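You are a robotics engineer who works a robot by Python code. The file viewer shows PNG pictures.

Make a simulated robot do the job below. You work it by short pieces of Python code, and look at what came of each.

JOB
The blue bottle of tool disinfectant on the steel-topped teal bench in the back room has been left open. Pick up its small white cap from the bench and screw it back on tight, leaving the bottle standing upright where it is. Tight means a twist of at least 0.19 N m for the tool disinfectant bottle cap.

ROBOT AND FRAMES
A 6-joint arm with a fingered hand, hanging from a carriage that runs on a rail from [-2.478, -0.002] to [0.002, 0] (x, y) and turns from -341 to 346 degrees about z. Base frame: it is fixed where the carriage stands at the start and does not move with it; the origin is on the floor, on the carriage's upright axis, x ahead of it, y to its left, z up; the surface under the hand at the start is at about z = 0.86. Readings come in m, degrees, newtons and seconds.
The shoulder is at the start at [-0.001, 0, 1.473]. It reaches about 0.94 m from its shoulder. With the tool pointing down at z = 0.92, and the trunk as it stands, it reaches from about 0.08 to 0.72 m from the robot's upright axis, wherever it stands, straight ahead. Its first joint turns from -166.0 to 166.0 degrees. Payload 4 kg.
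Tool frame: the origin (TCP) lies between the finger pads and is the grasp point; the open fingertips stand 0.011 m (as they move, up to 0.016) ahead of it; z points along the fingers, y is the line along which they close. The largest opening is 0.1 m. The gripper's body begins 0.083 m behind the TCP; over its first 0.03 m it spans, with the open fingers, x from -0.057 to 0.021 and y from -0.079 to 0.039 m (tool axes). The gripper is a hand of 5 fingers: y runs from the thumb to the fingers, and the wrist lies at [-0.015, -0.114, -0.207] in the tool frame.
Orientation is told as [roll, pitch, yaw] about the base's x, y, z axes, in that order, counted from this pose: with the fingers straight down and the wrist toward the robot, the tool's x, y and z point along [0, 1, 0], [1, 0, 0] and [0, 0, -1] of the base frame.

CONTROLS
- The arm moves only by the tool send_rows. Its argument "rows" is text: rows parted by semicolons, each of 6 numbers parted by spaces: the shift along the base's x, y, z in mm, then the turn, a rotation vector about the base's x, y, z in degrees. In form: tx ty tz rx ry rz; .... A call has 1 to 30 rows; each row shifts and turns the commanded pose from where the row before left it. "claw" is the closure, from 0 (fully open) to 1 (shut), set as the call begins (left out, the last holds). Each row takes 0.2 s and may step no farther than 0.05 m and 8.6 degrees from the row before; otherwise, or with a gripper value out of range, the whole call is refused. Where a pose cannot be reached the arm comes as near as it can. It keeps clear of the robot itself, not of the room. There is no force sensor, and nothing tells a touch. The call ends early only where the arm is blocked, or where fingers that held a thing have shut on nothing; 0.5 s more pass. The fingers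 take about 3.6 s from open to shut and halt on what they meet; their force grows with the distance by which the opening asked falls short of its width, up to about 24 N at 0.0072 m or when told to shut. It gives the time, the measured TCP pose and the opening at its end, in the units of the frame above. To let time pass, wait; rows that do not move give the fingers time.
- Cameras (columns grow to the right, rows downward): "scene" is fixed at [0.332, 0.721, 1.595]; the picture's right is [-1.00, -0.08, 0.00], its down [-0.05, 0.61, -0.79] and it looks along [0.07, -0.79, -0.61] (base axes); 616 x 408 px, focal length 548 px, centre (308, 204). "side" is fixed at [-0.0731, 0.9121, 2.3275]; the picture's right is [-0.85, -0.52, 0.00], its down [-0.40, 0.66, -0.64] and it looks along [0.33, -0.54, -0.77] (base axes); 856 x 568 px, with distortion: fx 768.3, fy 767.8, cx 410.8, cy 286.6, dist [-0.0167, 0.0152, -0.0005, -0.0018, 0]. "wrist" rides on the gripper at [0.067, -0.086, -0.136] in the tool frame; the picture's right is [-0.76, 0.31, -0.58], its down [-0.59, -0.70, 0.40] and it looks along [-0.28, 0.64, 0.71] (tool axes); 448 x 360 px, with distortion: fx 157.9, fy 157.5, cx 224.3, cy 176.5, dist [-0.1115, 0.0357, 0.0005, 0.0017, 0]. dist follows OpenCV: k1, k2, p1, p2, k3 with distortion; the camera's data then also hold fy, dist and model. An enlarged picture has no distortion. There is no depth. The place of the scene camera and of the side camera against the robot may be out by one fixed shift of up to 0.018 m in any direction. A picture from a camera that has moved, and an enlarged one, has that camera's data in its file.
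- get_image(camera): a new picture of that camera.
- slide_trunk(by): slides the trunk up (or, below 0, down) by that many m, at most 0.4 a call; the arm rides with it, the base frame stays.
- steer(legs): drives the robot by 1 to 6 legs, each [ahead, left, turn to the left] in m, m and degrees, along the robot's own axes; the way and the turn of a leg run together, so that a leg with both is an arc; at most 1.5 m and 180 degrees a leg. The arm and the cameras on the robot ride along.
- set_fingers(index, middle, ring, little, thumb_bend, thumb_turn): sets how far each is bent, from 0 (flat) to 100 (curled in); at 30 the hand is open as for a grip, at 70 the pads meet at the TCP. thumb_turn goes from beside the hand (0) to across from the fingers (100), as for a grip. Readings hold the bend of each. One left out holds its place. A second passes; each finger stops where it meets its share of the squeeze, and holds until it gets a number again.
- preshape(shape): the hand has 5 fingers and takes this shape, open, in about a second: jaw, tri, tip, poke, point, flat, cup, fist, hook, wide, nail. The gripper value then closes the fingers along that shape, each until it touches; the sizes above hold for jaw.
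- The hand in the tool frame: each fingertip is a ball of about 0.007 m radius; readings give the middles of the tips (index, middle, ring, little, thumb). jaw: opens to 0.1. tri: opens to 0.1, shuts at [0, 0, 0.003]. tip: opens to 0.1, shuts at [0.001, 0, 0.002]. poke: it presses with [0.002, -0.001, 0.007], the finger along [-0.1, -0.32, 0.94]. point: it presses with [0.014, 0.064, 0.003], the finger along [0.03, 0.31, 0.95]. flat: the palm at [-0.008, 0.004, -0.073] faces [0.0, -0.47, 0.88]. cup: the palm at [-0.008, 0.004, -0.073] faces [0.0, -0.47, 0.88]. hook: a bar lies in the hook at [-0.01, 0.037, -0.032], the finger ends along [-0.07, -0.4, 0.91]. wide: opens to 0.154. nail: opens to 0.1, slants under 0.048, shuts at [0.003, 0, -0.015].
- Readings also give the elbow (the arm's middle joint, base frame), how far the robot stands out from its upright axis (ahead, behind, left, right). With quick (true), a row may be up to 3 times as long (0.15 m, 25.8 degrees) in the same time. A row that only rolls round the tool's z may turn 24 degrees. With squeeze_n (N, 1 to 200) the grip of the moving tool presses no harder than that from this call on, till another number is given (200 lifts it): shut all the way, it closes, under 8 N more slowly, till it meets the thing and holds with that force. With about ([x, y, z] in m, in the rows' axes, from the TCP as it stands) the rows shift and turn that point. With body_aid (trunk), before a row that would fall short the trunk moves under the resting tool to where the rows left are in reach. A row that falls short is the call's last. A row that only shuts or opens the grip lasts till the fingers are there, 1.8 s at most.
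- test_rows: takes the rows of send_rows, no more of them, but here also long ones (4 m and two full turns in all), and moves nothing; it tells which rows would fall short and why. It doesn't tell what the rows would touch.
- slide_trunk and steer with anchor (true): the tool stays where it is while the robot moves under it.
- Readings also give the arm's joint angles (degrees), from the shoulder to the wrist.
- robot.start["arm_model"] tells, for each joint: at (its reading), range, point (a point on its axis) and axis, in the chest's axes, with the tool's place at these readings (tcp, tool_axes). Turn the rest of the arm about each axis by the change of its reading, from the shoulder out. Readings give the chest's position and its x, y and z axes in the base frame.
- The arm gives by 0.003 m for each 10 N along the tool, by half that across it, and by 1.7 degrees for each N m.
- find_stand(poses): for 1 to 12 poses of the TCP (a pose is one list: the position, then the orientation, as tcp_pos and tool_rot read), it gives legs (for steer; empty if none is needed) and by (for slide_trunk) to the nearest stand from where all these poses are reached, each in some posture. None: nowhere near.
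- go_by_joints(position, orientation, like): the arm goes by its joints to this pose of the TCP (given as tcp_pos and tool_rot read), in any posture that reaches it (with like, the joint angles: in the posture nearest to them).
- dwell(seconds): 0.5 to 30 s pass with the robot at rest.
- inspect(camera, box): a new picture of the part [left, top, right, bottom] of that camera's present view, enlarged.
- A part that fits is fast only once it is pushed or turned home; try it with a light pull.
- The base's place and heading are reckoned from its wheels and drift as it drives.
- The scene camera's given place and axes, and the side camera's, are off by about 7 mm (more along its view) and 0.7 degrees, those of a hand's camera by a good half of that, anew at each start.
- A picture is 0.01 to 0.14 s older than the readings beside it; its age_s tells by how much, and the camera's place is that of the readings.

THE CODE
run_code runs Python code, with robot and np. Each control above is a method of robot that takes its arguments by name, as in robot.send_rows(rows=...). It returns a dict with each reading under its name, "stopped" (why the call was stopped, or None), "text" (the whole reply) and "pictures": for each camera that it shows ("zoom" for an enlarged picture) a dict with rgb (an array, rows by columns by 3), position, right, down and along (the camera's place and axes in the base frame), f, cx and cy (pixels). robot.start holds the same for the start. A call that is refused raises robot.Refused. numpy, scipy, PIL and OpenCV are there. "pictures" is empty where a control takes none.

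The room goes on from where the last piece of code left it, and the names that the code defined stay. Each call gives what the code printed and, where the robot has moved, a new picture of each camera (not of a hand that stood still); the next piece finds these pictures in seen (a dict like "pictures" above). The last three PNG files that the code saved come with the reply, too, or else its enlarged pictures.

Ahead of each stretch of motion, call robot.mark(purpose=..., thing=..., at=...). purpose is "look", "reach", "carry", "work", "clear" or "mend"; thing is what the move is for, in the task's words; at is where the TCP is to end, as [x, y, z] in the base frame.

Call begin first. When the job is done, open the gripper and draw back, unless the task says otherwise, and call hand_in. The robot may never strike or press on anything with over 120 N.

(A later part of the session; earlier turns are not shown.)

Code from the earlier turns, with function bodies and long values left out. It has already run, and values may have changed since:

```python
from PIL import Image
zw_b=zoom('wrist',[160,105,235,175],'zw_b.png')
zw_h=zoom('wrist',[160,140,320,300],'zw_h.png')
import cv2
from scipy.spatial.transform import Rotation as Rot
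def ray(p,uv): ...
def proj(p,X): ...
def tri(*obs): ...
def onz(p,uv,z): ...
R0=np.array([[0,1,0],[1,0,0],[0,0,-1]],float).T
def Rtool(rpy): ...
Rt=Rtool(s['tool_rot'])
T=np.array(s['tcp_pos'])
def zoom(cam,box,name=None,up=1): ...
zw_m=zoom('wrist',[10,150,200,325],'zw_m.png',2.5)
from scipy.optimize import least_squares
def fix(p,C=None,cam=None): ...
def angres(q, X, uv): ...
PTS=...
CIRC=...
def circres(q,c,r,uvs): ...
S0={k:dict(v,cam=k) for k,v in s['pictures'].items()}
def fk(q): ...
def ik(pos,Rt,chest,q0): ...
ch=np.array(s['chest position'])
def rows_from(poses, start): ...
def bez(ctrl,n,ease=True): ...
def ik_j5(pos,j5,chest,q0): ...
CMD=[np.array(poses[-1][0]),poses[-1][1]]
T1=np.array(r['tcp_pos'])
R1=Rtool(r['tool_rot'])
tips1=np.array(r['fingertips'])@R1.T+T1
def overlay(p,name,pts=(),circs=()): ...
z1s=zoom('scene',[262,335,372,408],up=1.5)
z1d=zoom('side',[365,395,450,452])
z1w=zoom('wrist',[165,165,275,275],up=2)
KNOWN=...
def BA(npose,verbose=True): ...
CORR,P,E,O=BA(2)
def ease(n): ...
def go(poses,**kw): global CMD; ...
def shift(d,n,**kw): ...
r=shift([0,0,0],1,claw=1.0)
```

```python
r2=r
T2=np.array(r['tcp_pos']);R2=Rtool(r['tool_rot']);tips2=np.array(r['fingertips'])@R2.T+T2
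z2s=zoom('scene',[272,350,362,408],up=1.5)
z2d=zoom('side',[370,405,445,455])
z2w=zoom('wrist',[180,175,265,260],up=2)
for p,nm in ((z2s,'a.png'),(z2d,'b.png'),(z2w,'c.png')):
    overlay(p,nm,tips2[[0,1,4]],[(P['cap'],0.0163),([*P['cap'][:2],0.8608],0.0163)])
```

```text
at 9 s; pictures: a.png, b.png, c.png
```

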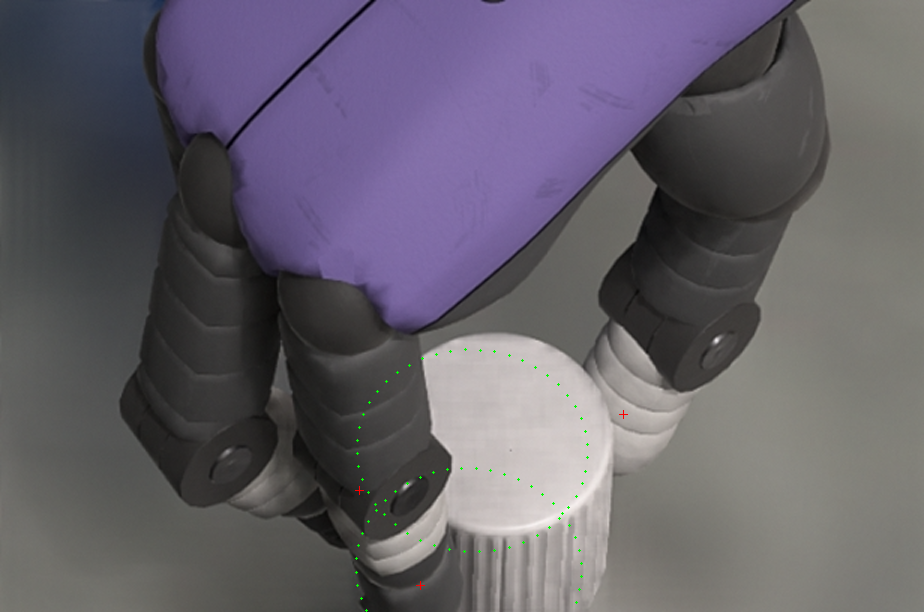

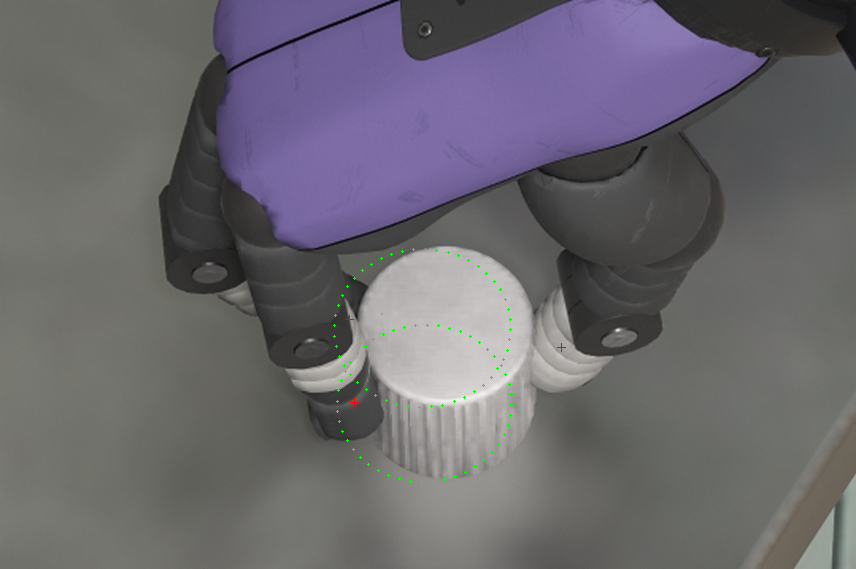

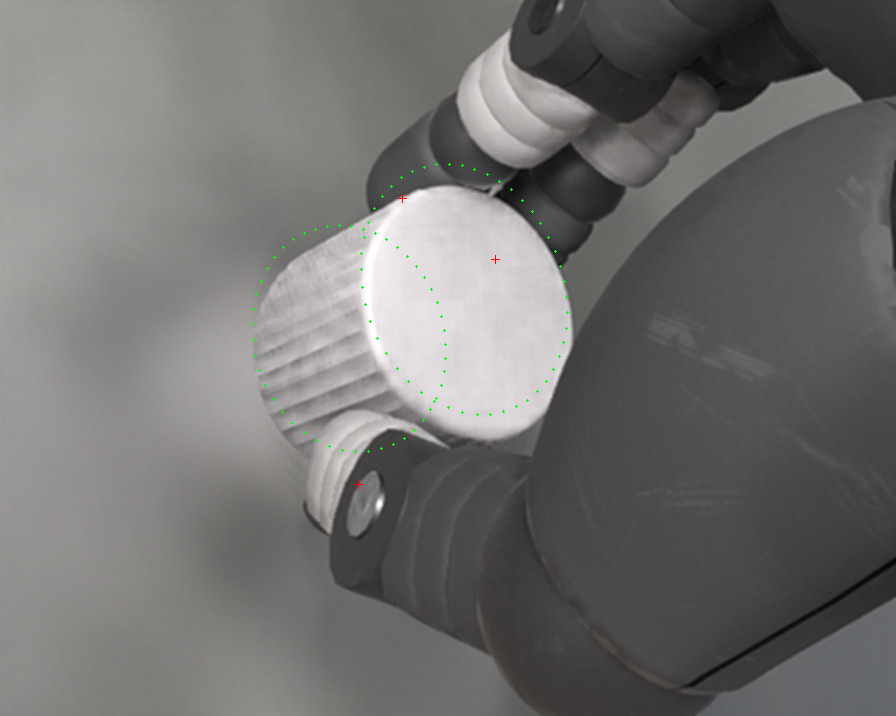

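```python
ct=tri((fix(z2s),(496,434)),(fix(z2d),(445.5,325.5)),(fix(z2w),(468,313)));print(ct,(R2.T@(ct[0]-T2)).round(4))
CAP_T=np.array([0.0003,-0.0036,-0.0085])
NECK=P['neck'].copy()
def tcp_for(axis_xy,z,yaw,off=None):
    off=CAP_T if off is None else off
    R=Rtool([0,0,yaw]);d=R@np.array([off[0],off[1],0]);return np.array([axis_xy[0]-d[0],axis_xy[1]-d[1],z]),R
for dz in (0,-0.05):
    q=[14,60,0,30,-50,-50,0];print(dz)
    for yaw in (42,38,34,30,20,10,0,-10,-20,-30,-40,-46,-50,-54):
        q,e,ps=ik(*tcp_for(NECK,1.050,yaw),ch+[0,0,dz],q);print('  ',yaw,q.round(0),round(e,1))
# hand spheres (tool frame) and obstacles
HS=[([0,-.004,.006],.022),([.009,.035,-.02],.012),([.012,.035,-.07],.016),([-.009,.04,-.025],.012),([-.028,.02,-.02],.012),([-.045,.015,-.035],.013),([-.045,.02,-.08],.016),([0,-.04,-.02],.012),([0,-.04,-.06],.025),([-.015,-.02,-.10],.04),([-.015,-.07,-.15],.04),([.067,-.09,-.145],.028),([-.015,-.114,-.207],.045)]
def segd(p,a,b):
    a,b=np.array(a),np.array(b);t=np.clip((p-a)@(b-a)/((b-a)@(b-a)),0,1);return np.linalg.norm(p-a-t*(b-a))
def cyl(p,c,r,top): return np.hypot(max(0,np.hypot(p[0]-c[0],p[1]-c[1])-r),max(0,p[2]-top))
OBS={'mug':lambda p:cyl(p,(.401,.1),.05,1.0),'steamer':lambda p:min(cyl(p,(.54,.46),.125,1.17),segd(p,(.539,.285,1.11),(.539,.37,1.12))-.025),
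     'spray':lambda p:min(segd(p,(.71,.098,1.108),(.71,.17,1.118))-.024,cyl(p,(.71,.12),.03,1.09),cyl(p,(.71,.11),.055,1.02)),'bottle':lambda p:min(cyl(p,NECK,.0145,1.059),cyl(p,NECK,.038,1.0))}
def clear(poses):
    return {k:round(min(f(p+R@np.array(c_))-rr for p,R in poses for c_,rr in HS),3) for k,f in OBS.items()}
YAW0=37
pe,Re=tcp_for(NECK,1.095+0.05,YAW0)
qs=ik(CMD[0],CMD[1],ch,r2['joint angles'])[0];qe,e,_=ik(pe,Re,ch,[14,60,0,30,-50,-50,0]);print(qs.round(1),qe.round(1),e)
n=22
path=bez([CMD[0],[*CMD[0][:2],1.03],[.45,.17,1.14],[.58,-.005,1.15],pe],n)
L=np.cumsum(np.linalg.norm(np.diff(np.vstack([CMD[0],path]),axis=0),axis=1));u=L/L[-1]
q=qs.copy();poses=[]
for w,uu in zip(path,u):
    k=np.clip((uu-.3)/.7,0,1)**1.5
    j5=qs[4]+(qe[4]-qs[4])*k;j7=qs[6]+(qe[6]-qs[6])*k+18*np.sin(np.pi*k)
    j6=qs[5]+(qe[5]-qs[5])*uu-15*(1-abs(2*uu-1)**3.2)
    sol=least_squares(lambda x:(fk([x[0],x[1],0,x[2],j5,j6,j7])[0]+ch-w)*1000,q[[0,1,3]]).x
    q=np.array([sol[0],sol[1],0,sol[2],j5,j6,j7]);R=fk(q)[1];poses.append((w,R))
    print(w.round(3),q.round(0),Rot.from_matrix(R@R0.T).as_euler('xyz',degrees=True).round(1))
poses[-1]=(pe,Re)
print(clear(poses),np.diff(L).max())
print(robot.test_rows(rows=rows_from(poses,CMD))['text'])
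carry=poses
print(robot.test_rows(rows=rows_from(poses+[tcp_for(NECK,1.10,y) for y in (37,20,0,-20,-40,-50)],CMD))['text'])
print(clear([tcp_for(NECK,1.048,y) for y in range(-52,40,4)]))
```

```text
(array([0.3483, 0.2575, 0.8902]), [0.0002, 0.0004, 0.0006]) [ 0.0004 -0.0024 -0.0086]
0
   42 [ 13.  68.   0.   7. -41. -43. -18.] 6.0
   38 [ 13.  68.   0.   7. -39. -43. -15.] 0.4
   34 [ 13.  60.   0.  25. -42. -49.  -6.] 0.0
   30 [ 12.  57.   0.  32. -41. -52.  -1.] 0.0
   20 [ 10.  50.   0.  45. -34. -57.   5.] 0.0
   10 [  7.  46.   0.  53. -22. -62.   6.] 0.0
   0 [  4.  44.   0.  57.  -5. -64.   2.] 0.0
   -10 [ -1.  44.   0.  57.  15. -64.  -5.] 0.0
   -20 [ -4.  46.   0.  53.  31. -61.  -8.] 0.0
   -30 [ -7.  50.   0.  46.  43. -57.  -7.] 0.0
   -40 [ -9.  55.   0.  35.  50. -53.  -0.] 0.0
   -46 [-10.  60.   0.  25.  51. -50.   6.] 0.0
   -50 [-11.  65.   0.  14.  50. -47.  14.] 0.0
   -54 [-11.  69.   0.   5.  48. -44.  21.] 4.1
-0.05
   42 [ 14.  70.   0.  12. -49. -48. -10.] 0.0
   38 [ 14.  64.   0.  25. -51. -53.  -1.] 0.0
   34 [ 14.  61.   0.  33. -51. -55.   5.] 0.0
   30 [ 13.  58.   0.  39. -50. -58.   9.] 0.0
   20 [ 11.  53.   0.  50. -43. -63.  14.] 0.0
   10 [  8.  48.   0.  58. -30. -68.  13.] 0.0
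   0 [  4.  45.   0.  63.  -7. -71.   4.] 0.0
   -10 [ -1.  46.   0.  62.  21. -71. -11.] 0.0
   -20 [ -5.  49.   0.  57.  41. -67. -17.] 0.0
   -30 [ -8.  53.   0.  50.  52. -62. -17.] 0.0
   -40 [-10.  58.   0.  40.  59. -57. -11.] 0.0
   -46 [-11.  61.   0.  32.  61. -55.  -5.] 0.0
   -50 [-11.  65.   0.  25.  61. -53.   1.] 0.0
   -54 [-12.  69.   0.  14.  58. -50.   9.] 0.0
[-34.3  -6.7   0.  101.1   0.1 -57.4  -0. ] [ 14.3  66.1   0.   30.3 -58.7 -56.7   9.1] 9.24287076261158e-14
[0.352 0.258 0.884] [-34.  -7.   0. 102.   0. -58.  -0.] [ 0.  -0.  34.2]
[0.352 0.258 0.893] [-34.  -7.   0. 103.   0. -59.  -0.] [ 0.  -0.2 34.2]
[0.353 0.257 0.908] [-34.  -7.   0. 106.   0. -61.  -0.] [ 0.  -0.6 34. ]
[0.356 0.254 0.928] [-34.  -7.   0. 109.   0. -64.  -0.] [ 0.  -1.4 33.6]
[0.361 0.249 0.953] [-33.  -7.   0. 113.   0. -66.  -0.] [ 0.  -2.8 32.7]
[0.37  0.241 0.981] [-31.  -7.   0. 117.   0. -68.  -0.] [ 0.  -4.7 31.1]
[0.383 0.227 1.009] [-29.  -7.   0. 121.   0. -70.  -0.] [ 0.  -7.1 28.8]
[0.401 0.21  1.037] [-26.  -6.   0. 124.   0. -71.  -0.] [ 0.  -9.9 25.7]
[0.423 0.188 1.063] [-22.  -4.   0. 126.  -1. -72.   2.] [  0.5 -12.6  21.7]
[0.448 0.162 1.085] [-17.  -2.   0. 127.  -5. -72.   5.] [  1.5 -15.2  16.9]
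[0.476 0.135 1.103] [-11.   0.   0. 126.  -9. -72.  10.] [  2.7 -17.2  12.2]
[0.506 0.108 1.118] [ -6.   4.   0. 124. -14. -72.  15.] [  3.6 -18.5   8.2]
[0.536 0.081 1.128] [ -2.   8.   0. 120. -20. -72.  19.] [  3.5 -19.2   5.7]
[0.567 0.056 1.136] [  2.  13.   0. 116. -26. -71.  22.] [  2.2 -19.5   5.5]
[0.597 0.035 1.141] [  6.  18.   0. 110. -32. -70.  23.] [ -0.6 -19.2   7.7]
[0.626 0.017 1.144] [  8.  24.   0. 103. -38. -68.  22.] [ -4.3 -18.4  12.2]
[0.654 0.003 1.145] [ 10.  29.   0.  95. -44. -66.  20.] [ -8.  -16.8  18.1]
[ 0.678 -0.006  1.146] [ 12.  35.   0.  87. -49. -63.  17.] [-10.8 -14.8  24.3]
[ 0.697 -0.012  1.146] [ 13.  41.   0.  77. -53. -61.  14.] [-12.2 -12.5  29.9]
[ 0.712 -0.014  1.145] [ 14.  46.   0.  68. -56. -59.  11.] [-11.9 -10.4  34.2]
[ 0.721 -0.015  1.145] [ 14.  50.   0.  60. -58. -57.  10.] [-10.6  -8.5  36.8]
[ 0.724 -0.016  1.145] [ 14.  53.   0.  56. -59. -57.   9.] [-9.6 -7.6 37.6]
{'mug': np.float64(0.044), 'steamer': np.float64(0.085), 'spray': np.float64(0.068), 'bottle': np.float64(0.058)} 0.0428235139878137
every row is in reach
fingertips at the last pose, as now bent (base frame): [[0.732, 0.001, 1.141], [0.742, -0.013, 1.141], [0.724, -0.045, 1.193], [0.731, -0.051, 1.201], [0.706, -0.03, 1.142]]
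every row is in reach
fingertips at the last pose, as now bent (base frame): [[0.74, -0.026, 1.096], [0.727, -0.037, 1.096], [0.694, -0.02, 1.148], [0.689, -0.027, 1.156], [0.709, -0.002, 1.097]]
{'mug': np.float64(0.237), 'steamer': np.float64(0.205), 'spray': np.float64(0.033), 'bottle': np.float64(-0.022)}
at 9 s; pictures: scene, wrist, side
```

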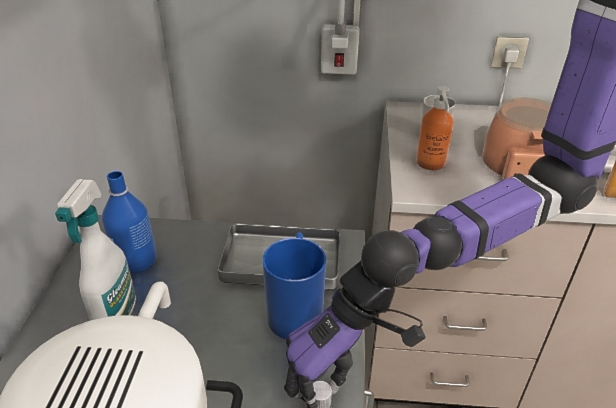

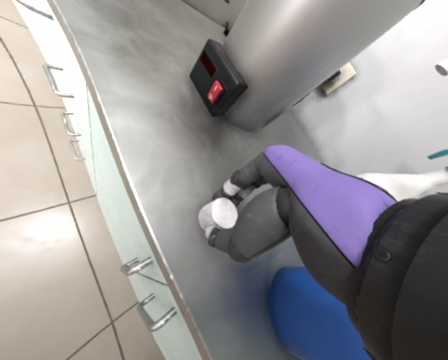

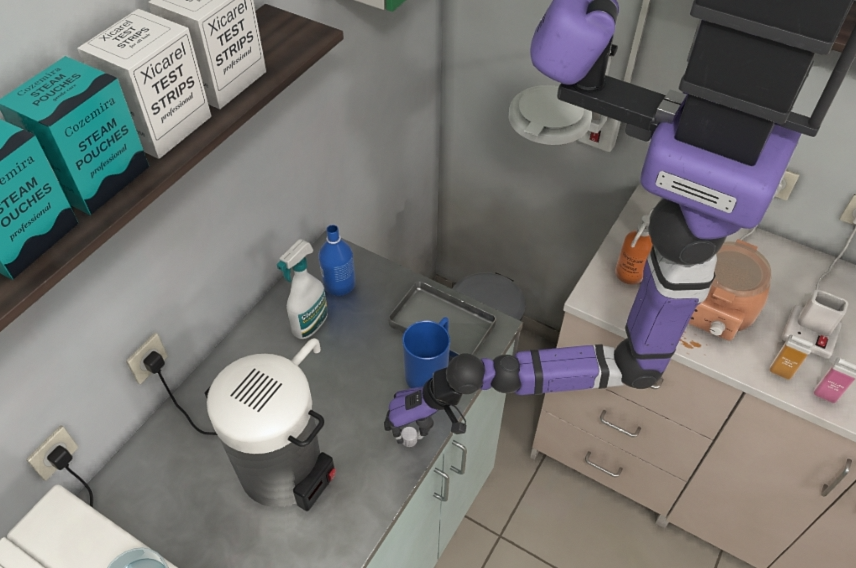

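```python
CAP_T=np.array([0.0003,-0.003,-0.0085])
pe,Re=tcp_for(NECK,1.095+0.05,YAW0)
path=bez([CMD[0],[*CMD[0][:2],1.03],[.45,.17,1.14],[.58,-.005,1.15],pe],n)
L=np.cumsum(np.linalg.norm(np.diff(np.vstack([CMD[0],path]),axis=0),axis=1));u=L/L[-1]
for dip in (0,14):
    q=qs.copy();poses=[]
    for w,uu in zip(path,u):
        k=np.clip((uu-.04)/.96,0,1)
        yaw=34.25+(YAW0-34.25)*uu-dip*np.sin(np.pi*k)**2;pitch=-19*np.sin(np.pi*k)
        R=Rtool([0,pitch,yaw]);q,e,ps=ik(w,R,ch,q);poses.append((w,R))
        print(w.round(3),q.round(0),round(e,1),round(yaw,1),round(pitch,1),'j5 to mug',round(OBS['mug'](ps[4])-.05,3))
    print(clear(poses))
carry=poses
print(robot.test_rows(rows=rows_from(poses,CMD))['text'])
```

```text
[0.352 0.258 0.884] [-34.  -7.   0. 102.   0. -58.   0.] 0.0 34.3 -0.0 j5 to mug 0.125
[0.352 0.258 0.893] [-34.  -7.   0. 103.  -0. -59.   0.] 0.0 34.3 -0.0 j5 to mug 0.128
[0.353 0.257 0.908] [-34.  -7.   0. 106.  -1. -62.   0.] 0.0 34.4 -0.3 j5 to mug 0.133
[0.356 0.254 0.928] [-33.  -8.   0. 109.  -2. -62.   1.] 0.0 34.5 -2.4 j5 to mug 0.141
[0.361 0.249 0.953] [-30.  -8.   0. 113.  -6. -63.   2.] 0.0 34.6 -5.0 j5 to mug 0.149
[0.37  0.241 0.981] [-26.  -9.   0. 117. -14. -63.   6.] 0.0 34.7 -8.0 j5 to mug 0.156
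[0.383 0.227 1.009] [-19.  -8.   0. 121. -27. -63.  14.] 0.0 34.9 -11.0 j5 to mug 0.162
[0.401 0.21  1.037] [-10.  -5.   0. 123. -45. -63.  25.] 0.0 35.1 -14.0 j5 to mug 0.171
[0.423 0.188 1.063] [ -2.   0.   0. 123. -62. -60.  38.] 0.0 35.2 -16.4 j5 to mug 0.188
[0.448 0.162 1.085] [  4.   6.   0. 122. -75. -57.  47.] 0.0 35.4 -18.2 j5 to mug 0.21
[0.476 0.135 1.103] [  9.  12.   0. 119. -83. -54.  52.] 0.0 35.6 -19.0 j5 to mug 0.234
[0.505 0.108 1.118] [ 13.  17.   0. 114. -84. -52.  51.] 5.7 35.8 -18.7 j5 to mug 0.249
[0.536 0.081 1.128] [ 15.  22.   0. 108. -84. -51.  49.] 11.1 36.0 -17.5 j5 to mug 0.265
[0.567 0.056 1.136] [ 16.  28.   0. 100. -84. -51.  47.] 14.5 36.2 -15.5 j5 to mug 0.284
[0.597 0.035 1.141] [ 17.  34.   0.  90. -84. -52.  44.] 14.7 36.4 -13.0 j5 to mug 0.306
[0.626 0.017 1.144] [ 17.  42.   0.  79. -84. -53.  41.] 10.3 36.5 -10.2 j5 to mug 0.332
[0.653 0.003 1.145] [ 17.  49.   0.  67. -84. -55.  38.] 0.0 36.7 -7.4 j5 to mug 0.36
[ 0.677 -0.006  1.146] [ 17.  54.   0.  56. -78. -57.  30.] 0.0 36.8 -4.9 j5 to mug 0.37
[ 0.697 -0.012  1.146] [ 16.  59.   0.  47. -71. -57.  23.] 0.0 36.9 -2.8 j5 to mug 0.377
[ 0.712 -0.015  1.145] [ 15.  62.   0.  38. -65. -57.  16.] 0.0 36.9 -1.3 j5 to mug 0.382
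[ 0.721 -0.016  1.145] [ 15.  65.   0.  33. -61. -57.  11.] 0.0 37.0 -0.3 j5 to mug 0.385
[ 0.724 -0.016  1.145] [ 14.  66.   0.  31. -59. -57.   9.] 0.0 37.0 -0.0 j5 to mug 0.385
{'mug': np.float64(0.044), 'steamer': np.float64(0.085), 'spray': np.float64(0.063), 'bottle': np.float64(0.058)}
[0.352 0.258 0.884] [-34.  -7.   0. 102.   0. -58.   0.] 0.0 34.3 -0.0 j5 to mug 0.125
[0.352 0.258 0.893] [-34.  -7.   0. 103.  -0. -59.   0.] 0.0 34.3 -0.0 j5 to mug 0.128
[0.353 0.257 0.908] [-34.  -7.   0. 106.  -1. -62.   0.] 0.0 34.4 -0.3 j5 to mug 0.133
[0.356 0.254 0.928] [-33.  -8.   0. 109.  -2. -62.   1.] 0.0 34.2 -2.4 j5 to mug 0.141
[0.361 0.249 0.953] [-32.  -8.   0. 113.  -3. -63.   1.] 0.0 33.6 -5.0 j5 to mug 0.152
[0.37  0.241 0.981] [-29.  -9.   0. 118.  -4. -64.   2.] 0.0 32.3 -8.0 j5 to mug 0.162
[0.383 0.227 1.009] [-26.  -9.   0. 121.  -6. -64.   3.] 0.0 30.1 -11.0 j5 to mug 0.172
[0.401 0.21  1.037] [-22.  -8.   0. 124. -10. -65.   5.] 0.0 27.5 -14.0 j5 to mug 0.179
[0.423 0.188 1.063] [-16.  -6.   0. 126. -17. -66.  10.] 0.0 24.8 -16.4 j5 to mug 0.184
[0.448 0.162 1.085] [ -8.  -3.   0. 126. -31. -66.  20.] 0.0 22.6 -18.2 j5 to mug 0.191
[0.476 0.135 1.103] [  1.   4.   0. 125. -51. -66.  36.] 0.0 21.7 -19.0 j5 to mug 0.206
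[0.505 0.108 1.118] [  7.  12.   0. 120. -69. -64.  50.] 0.0 22.2 -18.7 j5 to mug 0.232
[0.536 0.081 1.128] [ 12.  20.   0. 113. -80. -61.  56.] 0.0 24.1 -17.5 j5 to mug 0.261
[0.567 0.056 1.136] [ 14.  27.   0. 104. -84. -58.  55.] 2.7 26.8 -15.5 j5 to mug 0.285
[0.597 0.035 1.141] [ 16.  33.   0.  94. -84. -56.  50.] 6.5 29.8 -13.0 j5 to mug 0.306
[0.626 0.017 1.144] [ 17.  41.   0.  82. -84. -56.  45.] 5.6 32.5 -10.2 j5 to mug 0.331
[0.653 0.003 1.145] [ 17.  48.   0.  69. -83. -56.  40.] 0.0 34.5 -7.4 j5 to mug 0.356
[ 0.677 -0.006  1.146] [ 17.  54.   0.  57. -78. -57.  31.] 0.0 35.9 -4.9 j5 to mug 0.369
[ 0.697 -0.012  1.146] [ 16.  58.   0.  47. -71. -58.  23.] 0.0 36.6 -2.8 j5 to mug 0.377
[ 0.712 -0.015  1.145] [ 15.  62.   0.  39. -65. -57.  16.] 0.0 36.9 -1.3 j5 to mug 0.382
[ 0.721 -0.016  1.145] [ 15.  65.   0.  33. -61. -57.  11.] 0.0 37.0 -0.3 j5 to mug 0.385
[ 0.724 -0.016  1.145] [ 14.  66.   0.  31. -59. -57.   9.] 0.0 37.0 -0.0 j5 to mug 0.385
{'mug': np.float64(0.044), 'steamer': np.float64(0.087), 'spray': np.float64(0.063), 'bottle': np.float64(0.058)}
would fall short: row 14, 15, 16 (row 14: joint 4 at its end (1 is at the shoulder); short by 0.011 m and 1.0 degrees; another posture of the arm reaches the last pose; with body_aid the robot looks for a place from which the rows are in reach)
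fingertips at the last pose, as now bent (base frame): [[0.731, 0.001, 1.141], [0.741, -0.013, 1.141], [0.723, -0.045, 1.193], [0.73, -0.051, 1.201], [0.705, -0.03, 1.142]]
at 9 s; pictures: scene, wrist, side
```

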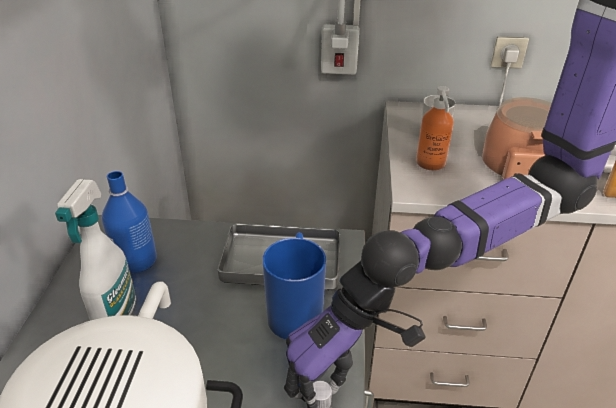

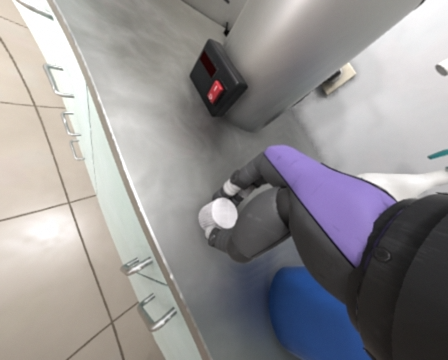

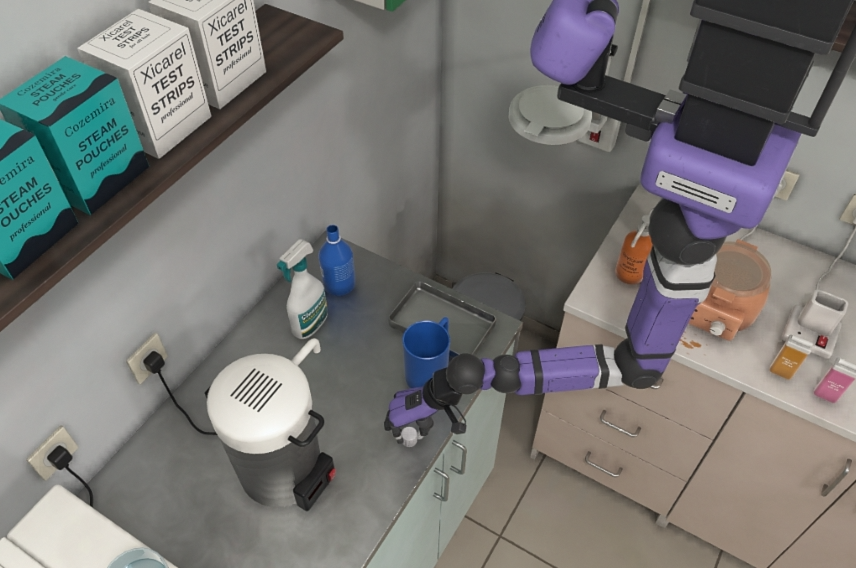

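```python
q=qs.copy();poses=[];yaw=34.25
qe=ik(pe,Re,ch,[14,60,0,30,-50,-50,0])[0]
for w,uu in zip(path,u):
    k=np.clip((uu-.04)/.96,0,1);pitch=-19*np.sin(np.pi*k**1.2)
    k5=np.clip((uu-.25)/.75,0,1);j5=qs[4]+(qe[4]-qs[4])*(0.5-0.5*np.cos(np.pi*k5))
    def f(x):
        p,R,_=fk([x[0],x[1],0,x[2],j5,x[3],x[4]])
        return np.concatenate([(p+ch-w)*1000,Rot.from_matrix(R@Rtool([0,pitch,x[5]]).T).as_rotvec()*200])
    x=least_squares(f,[*q[[0,1,3,5,6]],yaw]).x;yaw=x[5];q=np.array([x[0],x[1],0,x[2],j5,x[3],x[4]])
    print(w.round(3),q.round(0),round(yaw,1),round(pitch,1),round(uu,2))
from scipy.interpolate import PchipInterpolator
yf=PchipInterpolator([0,.2,.45,.62,.75,.9,1],[34.25,31.5,16,9,11,24,YAW0])
q=qs.copy();poses=[]
print()
for w,uu in zip(path,u):
    k=np.clip((uu-.04)/.96,0,1);pitch=-19*np.sin(np.pi*k**1.2);yaw=float(yf(uu))
    R=Rtool([0,pitch,yaw]);q,e,ps=ik(w,R,ch,q);poses.append((w,R))
    print(w.round(3),q.round(0),round(e,1),round(yaw,1),round(pitch,1))
print(clear(poses));carry=poses
print(robot.test_rows(rows=rows_from(poses,CMD))['text'])
```

```text
[0.352 0.258 0.884] [-34.  -7.   0. 102.   0. -58.  -0.] 34.2 -0.0 0.01
[0.352 0.258 0.893] [-34.  -7.   0. 103.   0. -59.  -0.] 34.2 -0.0 0.02
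[0.353 0.257 0.908] [-34.  -7.   0. 106.   0. -62.  -0.] 34.0 -0.1 0.05
[0.356 0.254 0.928] [-34.  -7.   0. 109.   0. -64.  -0.] 33.6 -1.3 0.08
[0.361 0.249 0.953] [-33.  -7.   0. 113.   0. -66.  -0.] 32.7 -3.1 0.12
[0.37  0.241 0.981] [-31.  -8.   0. 117.   0. -67.  -0.] 31.1 -5.5 0.17
[0.383 0.227 1.009] [-29.  -7.   0. 121.   0. -68.  -0.] 28.8 -8.2 0.23
[0.401 0.21  1.037] [-26.  -7.   0. 124.  -0. -69.   0.] 25.8 -11.2 0.29
[0.423 0.188 1.063] [-21.  -5.   0. 126.  -3. -70.   2.] 22.5 -14.1 0.36
[0.448 0.162 1.085] [-16.  -3.   0. 127.  -8. -70.   5.] 19.1 -16.6 0.43
[0.476 0.135 1.103] [-10.   0.   0. 126. -15. -70.  10.] 15.8 -18.3 0.5
[0.505 0.108 1.118] [ -4.   5.   0. 124. -23. -71.  17.] 12.9 -19.0 0.57
[0.536 0.081 1.128] [  1.  10.   0. 120. -31. -72.  24.] 10.4 -18.5 0.64
[0.567 0.056 1.136] [  4.  16.   0. 114. -39. -74.  31.] 8.3 -17.0 0.71
[0.597 0.035 1.141] [  7.  23.   0. 107. -46. -75.  36.] 6.9 -14.6 0.77
[0.626 0.017 1.144] [  9.  29.   0.  99. -52. -75.  40.] 6.5 -11.7 0.83
[0.653 0.003 1.145] [ 11.  36.   0.  89. -55. -74.  41.] 7.7 -8.7 0.88
[ 0.677 -0.006  1.146] [ 12.  42.   0.  78. -57. -72.  39.] 10.8 -5.8 0.92
[ 0.697 -0.012  1.146] [ 12.  48.   0.  67. -58. -69.  35.] 15.7 -3.3 0.95
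[ 0.712 -0.015  1.145] [ 13.  54.   0.  56. -59. -65.  28.] 21.8 -1.5 0.98
[ 0.721 -0.016  1.145] [ 14.  60.   0.  44. -59. -62.  20.] 28.7 -0.4 0.99
[ 0.724 -0.016  1.145] [ 14.  64.   0.  34. -59. -58.  12.] 35.0 -0.0 1.0

[0.352 0.258 0.884] [-34.  -7.   0. 102.   0. -58.  -0.] 0.0 34.2 -0.0
[0.352 0.258 0.893] [-34.  -7.   0. 103.   0. -59.  -0.] 0.0 34.2 -0.0
[0.353 0.257 0.908] [-34.  -7.   0. 106.   0. -62.   0.] 0.0 34.1 -0.1
[0.356 0.254 0.928] [-34.  -7.   0. 109.  -0. -64.   0.] 0.0 33.7 -1.3
[0.361 0.249 0.953] [-32.  -7.   0. 113.  -1. -66.   1.] 0.0 33.1 -3.1
[0.37  0.241 0.981] [-30.  -7.   0. 117.  -4. -67.   2.] 0.0 32.1 -5.5
[0.383 0.227 1.009] [-25.  -7.   0. 121. -10. -68.   6.] 0.0 30.5 -8.2
[0.401 0.21  1.037] [-23.  -7.   0. 124.  -8. -69.   5.] 0.0 27.0 -11.2
[0.423 0.188 1.063] [-22.  -5.   0. 126.   1. -70.  -1.] 0.0 22.0 -14.1
[0.448 0.162 1.085] [-21.  -3.   0. 127.   9. -70.  -6.] 0.0 17.2 -16.6
[0.476 0.135 1.103] [-17.  -0.   0. 126.   9. -71.  -6.] 0.0 13.3 -18.3
[0.505 0.108 1.118] [-12.   4.   0. 124.   6. -72.  -4.] 0.0 9.9 -19.0
[0.536 0.081 1.128] [ -2.   9.   0. 120. -20. -73.  15.] 0.0 9.1 -18.5
[0.567 0.056 1.136] [  7.  18.   0. 113. -49. -72.  38.] 0.0 10.0 -17.0
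[0.597 0.035 1.141] [ 11.  26.   0. 105. -64. -71.  48.] 0.0 11.8 -14.6
[0.626 0.017 1.144] [ 13.  34.   0.  93. -72. -67.  50.] 0.0 16.2 -11.7
[0.653 0.003 1.145] [ 15.  42.   0.  80. -75. -64.  46.] 0.0 21.6 -8.7
[ 0.677 -0.006  1.146] [ 15.  49.   0.  67. -73. -62.  38.] 0.0 26.3 -5.8
[ 0.697 -0.012  1.146] [ 15.  55.   0.  54. -69. -60.  28.] 0.0 30.6 -3.3
[ 0.712 -0.015  1.145] [ 15.  60.   0.  43. -65. -59.  19.] 0.0 34.1 -1.5
[ 0.721 -0.016  1.145] [ 15.  64.   0.  34. -61. -57.  12.] 0.0 36.3 -0.4
[ 0.724 -0.016  1.145] [ 14.  66.   0.  31. -59. -57.   9.] 0.0 37.0 -0.0
{'mug': np.float64(0.044), 'steamer': np.float64(0.086), 'spray': np.float64(0.066), 'bottle': np.float64(0.058)}
every row is in reach
fingertips at the last pose, as now bent (base frame): [[0.731, 0.001, 1.141], [0.741, -0.013, 1.141], [0.723, -0.045, 1.193], [0.73, -0.051, 1.201], [0.705, -0.03, 1.142]]
at 9 s; pictures: scene, wrist, side
```

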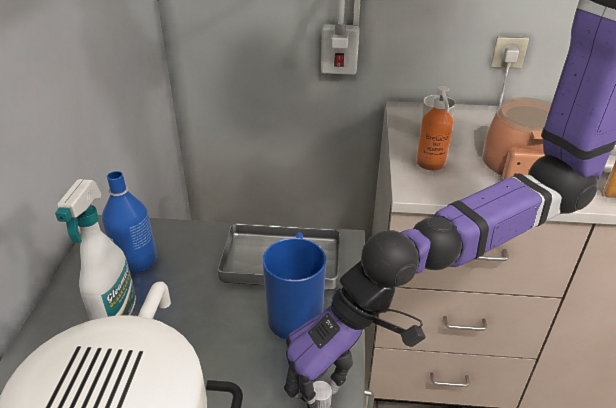

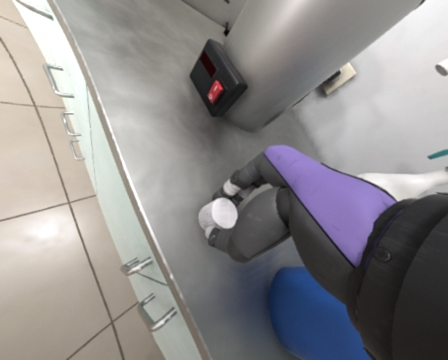

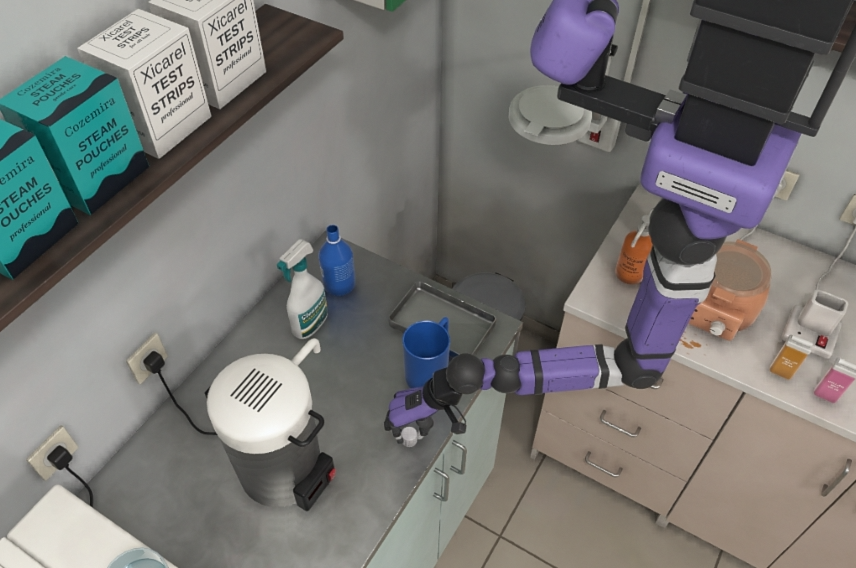

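```python
yl=[34.25,34.2,34.0,33.6,32.7,31.1,28.8,25.8,22.5,19.1,15.8,12.9,10.5,8.8,8.5,10.0,13.6,19,25.2,31,35.3,37]
q=qs.copy();poses=[];ok=True
for w,uu,yaw in zip(path,u,yl):
    k=np.clip((uu-.04)/.96,0,1);R=Rtool([0,-19*np.sin(np.pi*k**1.2),yaw]);q,e,ps=ik(w,R,ch,q);poses.append((w,R));ok&=e<.1 and abs(q[4])<78
t=robot.test_rows(rows=rows_from(poses,CMD))['text'];print(ok,t,clear(poses))
assert ok and t.startswith('every row')
robot.mark(purpose='carry',thing='small white cap onto the blue bottle',at=[0.724,-0.016,1.053])
r=go(poses);r3=r
if r['stopped'] is None and 0.015<r['opening']<0.03:
    z3w=zoom('wrist',[160,165,265,270],up=2)
    r=robot.slide_trunk(by=-0.05);print(r['text']);CMD[0]=CMD[0]+[0,0,-0.05]
```

```text
True every row is in reach
fingertips at the last pose, as now bent (base frame): [[0.731, 0.001, 1.141], [0.741, -0.013, 1.141], [0.723, -0.045, 1.193], [0.73, -0.051, 1.201], [0.705, -0.03, 1.142]] {'mug': np.float64(0.044), 'steamer': np.float64(0.086), 'spray': np.float64(0.068), 'bottle': np.float64(0.058)}
stopped None | t 13.5 tcp [0.7237, -0.0147, 1.1471] rot [0.1, -0.1, 36.7] open 0.0175 | cmd [ 0.7238 -0.016   1.145 ] [ 0.  0. 37.]
   tips [[0.0098, 0.0148, 0.0045], [-0.0101, 0.0149, 0.0033], [0.0006, -0.0241, 0.003]] q [14.5, 66.0, 0.0, 30.7, -59.1, -56.8, 9.7] chest z 1.4734
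t: 14.7
tcp_pos: [0.7235, -0.0162, 1.0966]
tool_rot: [0.0, 0.0, 37.1]
opening: 0.0175
shape: tri
bend: [63.0, 64.0, 100.0, 100.0, 57.0, 100.0]
fingertips: [[0.0098, 0.0148, 0.0045], [-0.0101, 0.0149, 0.0033], [-0.0233, -0.0199, -0.0546], [-0.0316, -0.0169, -0.0631], [0.0006, -0.0241, 0.003]]
joint angles: [14.5, 66.3, 0.0, 30.0, -59.0, -56.6, 9.1]
elbow: [0.3422, -0.0881, 1.3111]
trunk travel left (down, up): [-0.376, 0.224]
robot x, y, heading: [-0.001, 0.0035, 0.1]
stands out: [0.781, 0.094, 0.094, 0.206]
chest position: [-0.0025, 0.0009, 1.424]
chest axes: [[1.0, 0.0, -0.0001], [0.0, 1.0, 0.0], [0.0001, 0.0, 1.0]]
at 15 s; pictures: scene, wrist, side, 042_zoom.png
```

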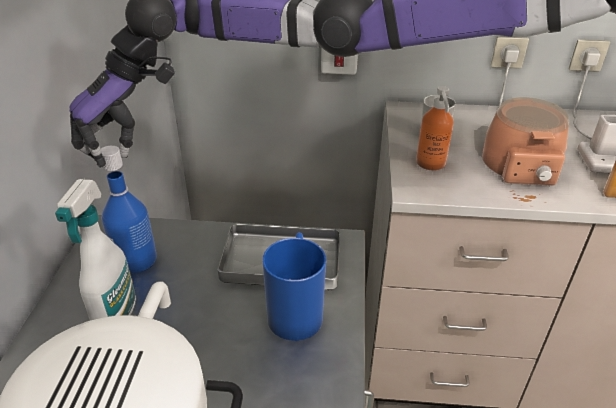

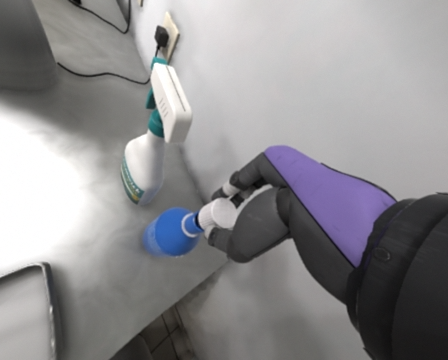

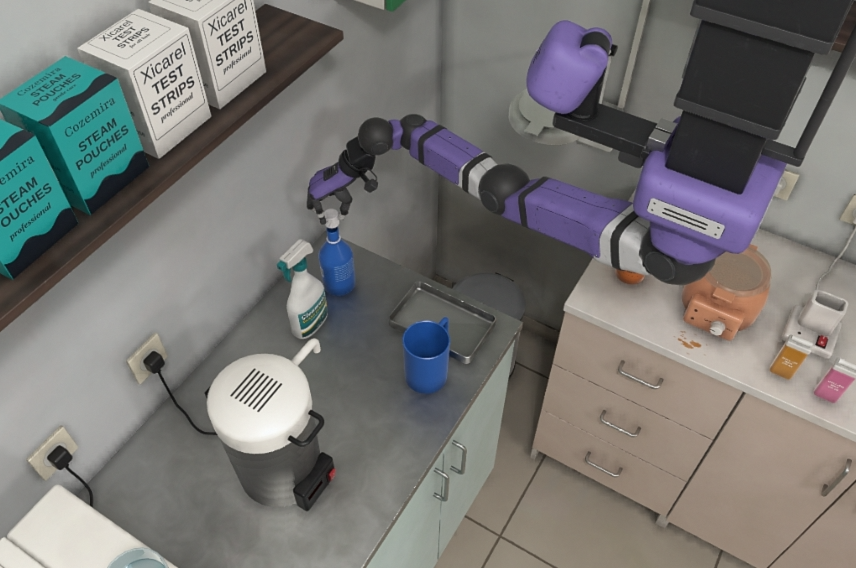

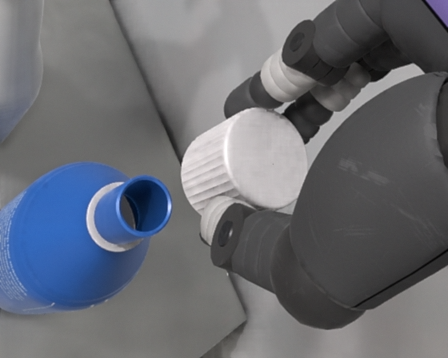

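```python
r4=r
T4=np.array(r['tcp_pos']);R4=Rtool(r['tool_rot'])
z4s=zoom('scene',[80,138,150,200],up=2)
z4d=zoom('side',[305,200,360,250],up=1.5)
z4w=zoom('wrist',[170,185,245,250],up=2.5)
cT=T4+R4@CAP_T
for p,nm in ((z4s,'a.png'),(z4d,'b.png'),(z4w,'c.png')):
    overlay(p,nm,[],[(cT,0.0163),(cT-[0,0,.029],0.0163),(NECK,.0137),(NECK-[0,0,.031],.0172)])
```

```text
at 15 s; pictures: a.png, b.png, c.png
```

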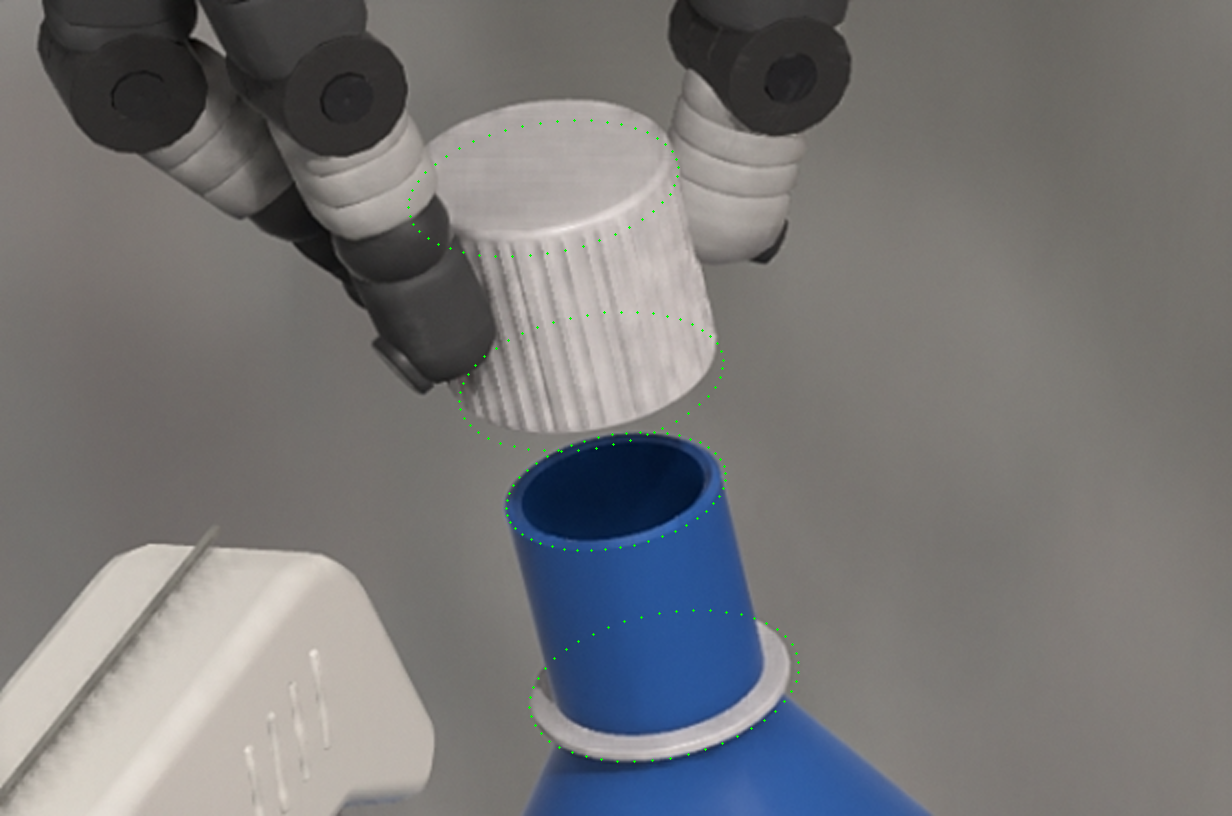

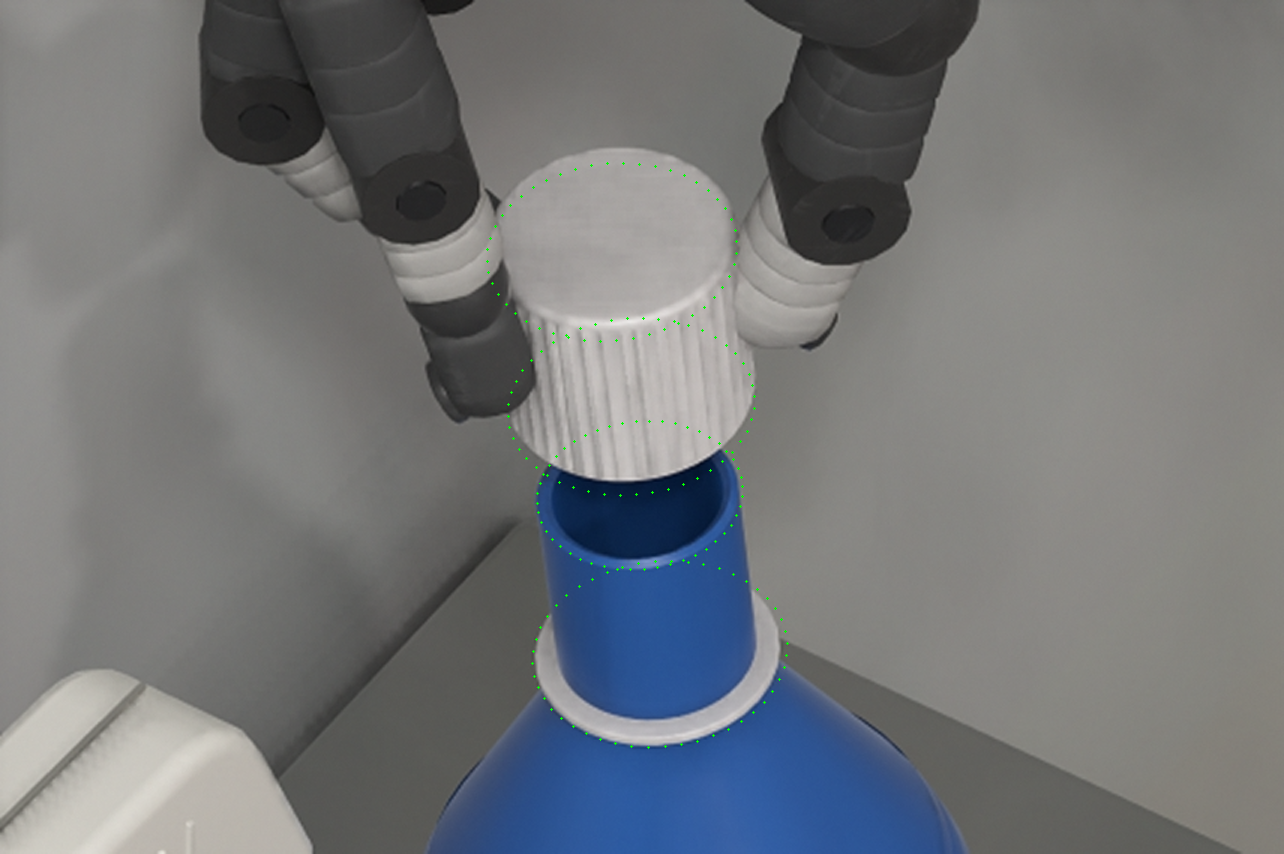

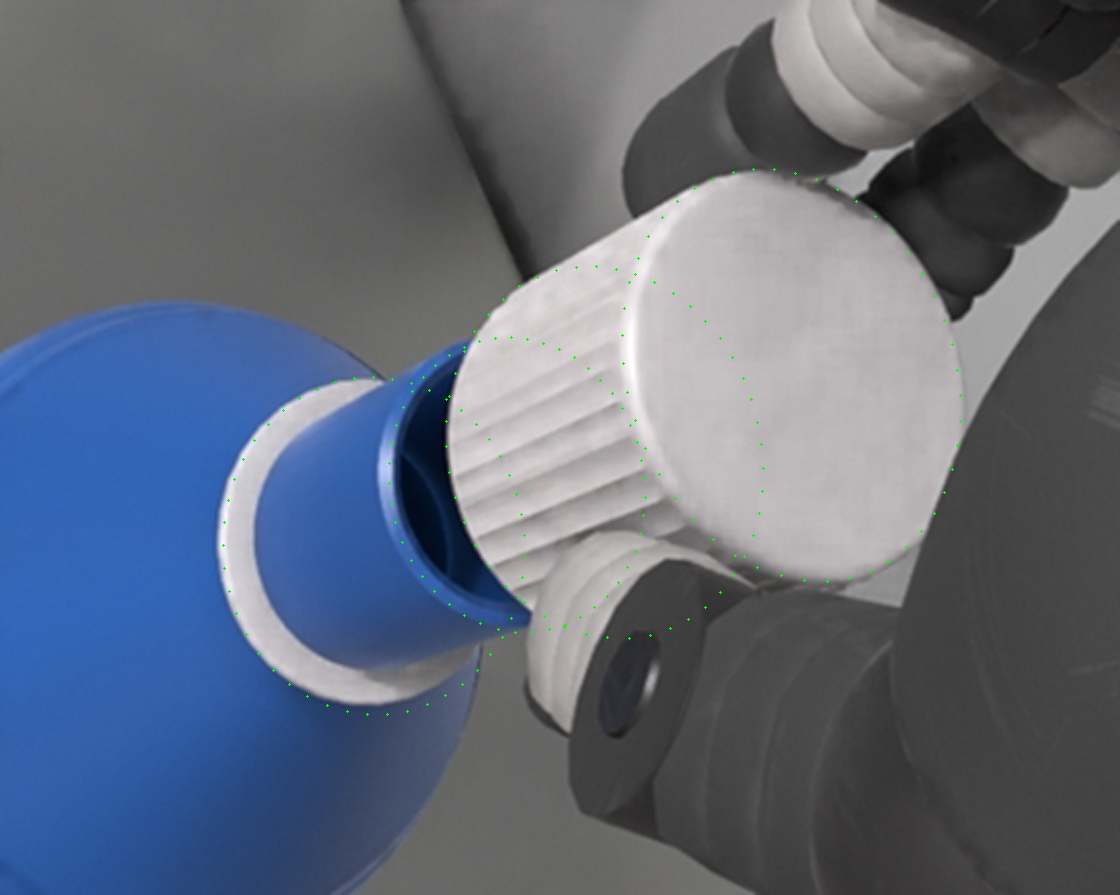

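```python
def circ_pts(c,nrm,r,n=240):
    nrm=np.array(nrm)/np.linalg.norm(nrm);a=np.cross([0,1,0],nrm);a/=np.linalg.norm(a);b=np.cross(nrm,a)
    t=np.linspace(0,2*np.pi,n+1)[:-1]
    return np.array(c)+r*(np.outer(np.cos(t),a)+np.outer(np.sin(t),b))
def cdist(q,c,nrm,r,uvs):
    pp=proj(q,circ_pts(c,nrm,r));out=[]
    for uv in uvs:
        i=np.argmin(((pp-uv)**2).sum(1));t=pp[(i+1)%len(pp)]-pp[i-1];nn=np.array([t[1],-t[0]])/np.linalg.norm(t)
        out.append(nn@(pp[i]-uv))
    return np.array(out)
ED=[(z4s,{'n':[(506,507),(722,478),(640,433),(580,549)],'r':[(531,703),(790,665),(640,760)],'t':[(565,100),(678,160),(500,241),(440,133)],'b':[(555,432),(717,345),(650,412),(480,418)]}),
(z4d,{'n':[(539,500),(738,490),(638,568)],'r':[(535,658),(780,648),(655,745)],'t':[(615,148),(737,232),(498,236),(615,327)],'b':[(625,481),(755,385),(540,452),(720,450)]}),
(z4w,{'n':[(378,470),(500,627),(440,355),(420,575)],'r':[(217,530),(365,704),(360,379),(260,655)],'t':[(765,170),(966,415),(622,340),(830,582)],'b':[(448,430),(490,315),(490,570),(525,608)]})]
def res(x):
    cb=NECK+x[:3];nrm=np.array([x[3],x[4],1]);rc,h,rn,rr,hr=x[5:10];out=[]
    for i,(p,e) in enumerate(ED):
        q=fix(p);q['position']=q['position']+x[10+3*i:13+3*i]
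        out+=[cdist(q,NECK,[0,0,1],rn,e['n']),cdist(q,NECK-[0,0,hr],[0,0,1],rr,e['r']),cdist(q,cb+h*nrm,nrm,rc,e['t']),cdist(q,cb,nrm,rc,e['b'])]
    return np.concatenate([np.concatenate(out)/2.5,x[10:]/.002])
sol=least_squares(res,[0,0,.018,0,0,.016,.029,.0135,.017,.031]+[0]*9,x_scale=.001,diff_step=None)
sd=np.sqrt(np.diag(np.linalg.inv(sol.jac.T@sol.jac)))
print('cap bottom rel neck mm',(sol.x[:3]*1000).round(2),(sd[:3]*1000).round(2),'tilt deg',np.degrees(sol.x[3:5]).round(2),np.degrees(sd[3:5]).round(2))
print('rc,h,rn,rr,hr',(sol.x[5:10]*1000).round(2),'cam offs',(sol.x[10:]*1000).round(1),sol.cost)
print(sol.fun.round(1))
```

```text
cap bottom rel neck mm [-0.33 -1.37 18.96] [0.24 0.21 0.34] tilt deg [-1.18  0.68] [0.44 0.39]
rc,h,rn,rr,hr [16.11 29.38 13.35 16.54 31.14] cam offs [-0.1 -0.7 -0.5 -0.3  0.1  0.4  0.9 -0.8  0.2] 11.922271399462016
[-0.4  1.2  0.1  0.1 -0.1 -0.   0.4  0.   0.9  1.5  1.7 -0.5 -0.7 -1.2  0.9 -0.4 -0.2 -0.   0.4 -0.3  0.1  0.1 -1.2 -1.9 -0.1  0.1 -0.3 -0.1 -0.2  0.6  1.1
 -0.5 -1.5  0.  -0.4  0.6 -0.3 -0.4  0.1 -0.5 -0.2  0.   0.9  0.4  0.9 -0.1 -0.4 -0.2 -0.2  0.   0.2  0.4 -0.4  0.1]
at 15 s; pictures: none, as the robot has not moved
```

```python
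p0=CMD[0].copy()
r=go([(p0+np.array(d)/1000,CMD[1]) for d in [(.2,.4,-3),(.5,1.1,-10),(.5,1.3,-16),(.5,1.3,-21),(.5,1.3,-25)]])
def look3(sb=[85,148,155,210],db=[305,205,360,255],wb=[170,180,250,255]):
    global zs,zd,zw
    zs=zoom('scene',sb,up=1.5);zd=zoom('side',db);zw=zoom('wrist',wb,up=2)
    for p,nm in ((zs,'a.png'),(zd,'b.png'),(zw,'c.png')):
        overlay(p,nm,[],[(NECK-[0,0,.0311],.01654)])
look3()
```

```text
stopped None | t 16.0 tcp [0.7253, -0.0141, 1.0702] rot [0.0, 0.0, 37.1] open 0.0178 | cmd [ 0.7243 -0.0147  1.07  ] [ 0.  0. 37.]
   tips [[0.0095, 0.0147, 0.0041], [-0.0101, 0.0149, 0.0033], [0.0006, -0.0241, 0.003]] q [14.1, 64.9, 0.0, 28.1, -54.5, -54.8, 4.2] chest z 1.424
at 16 s; pictures: scene, wrist, side, a.png, b.png, c.png
```

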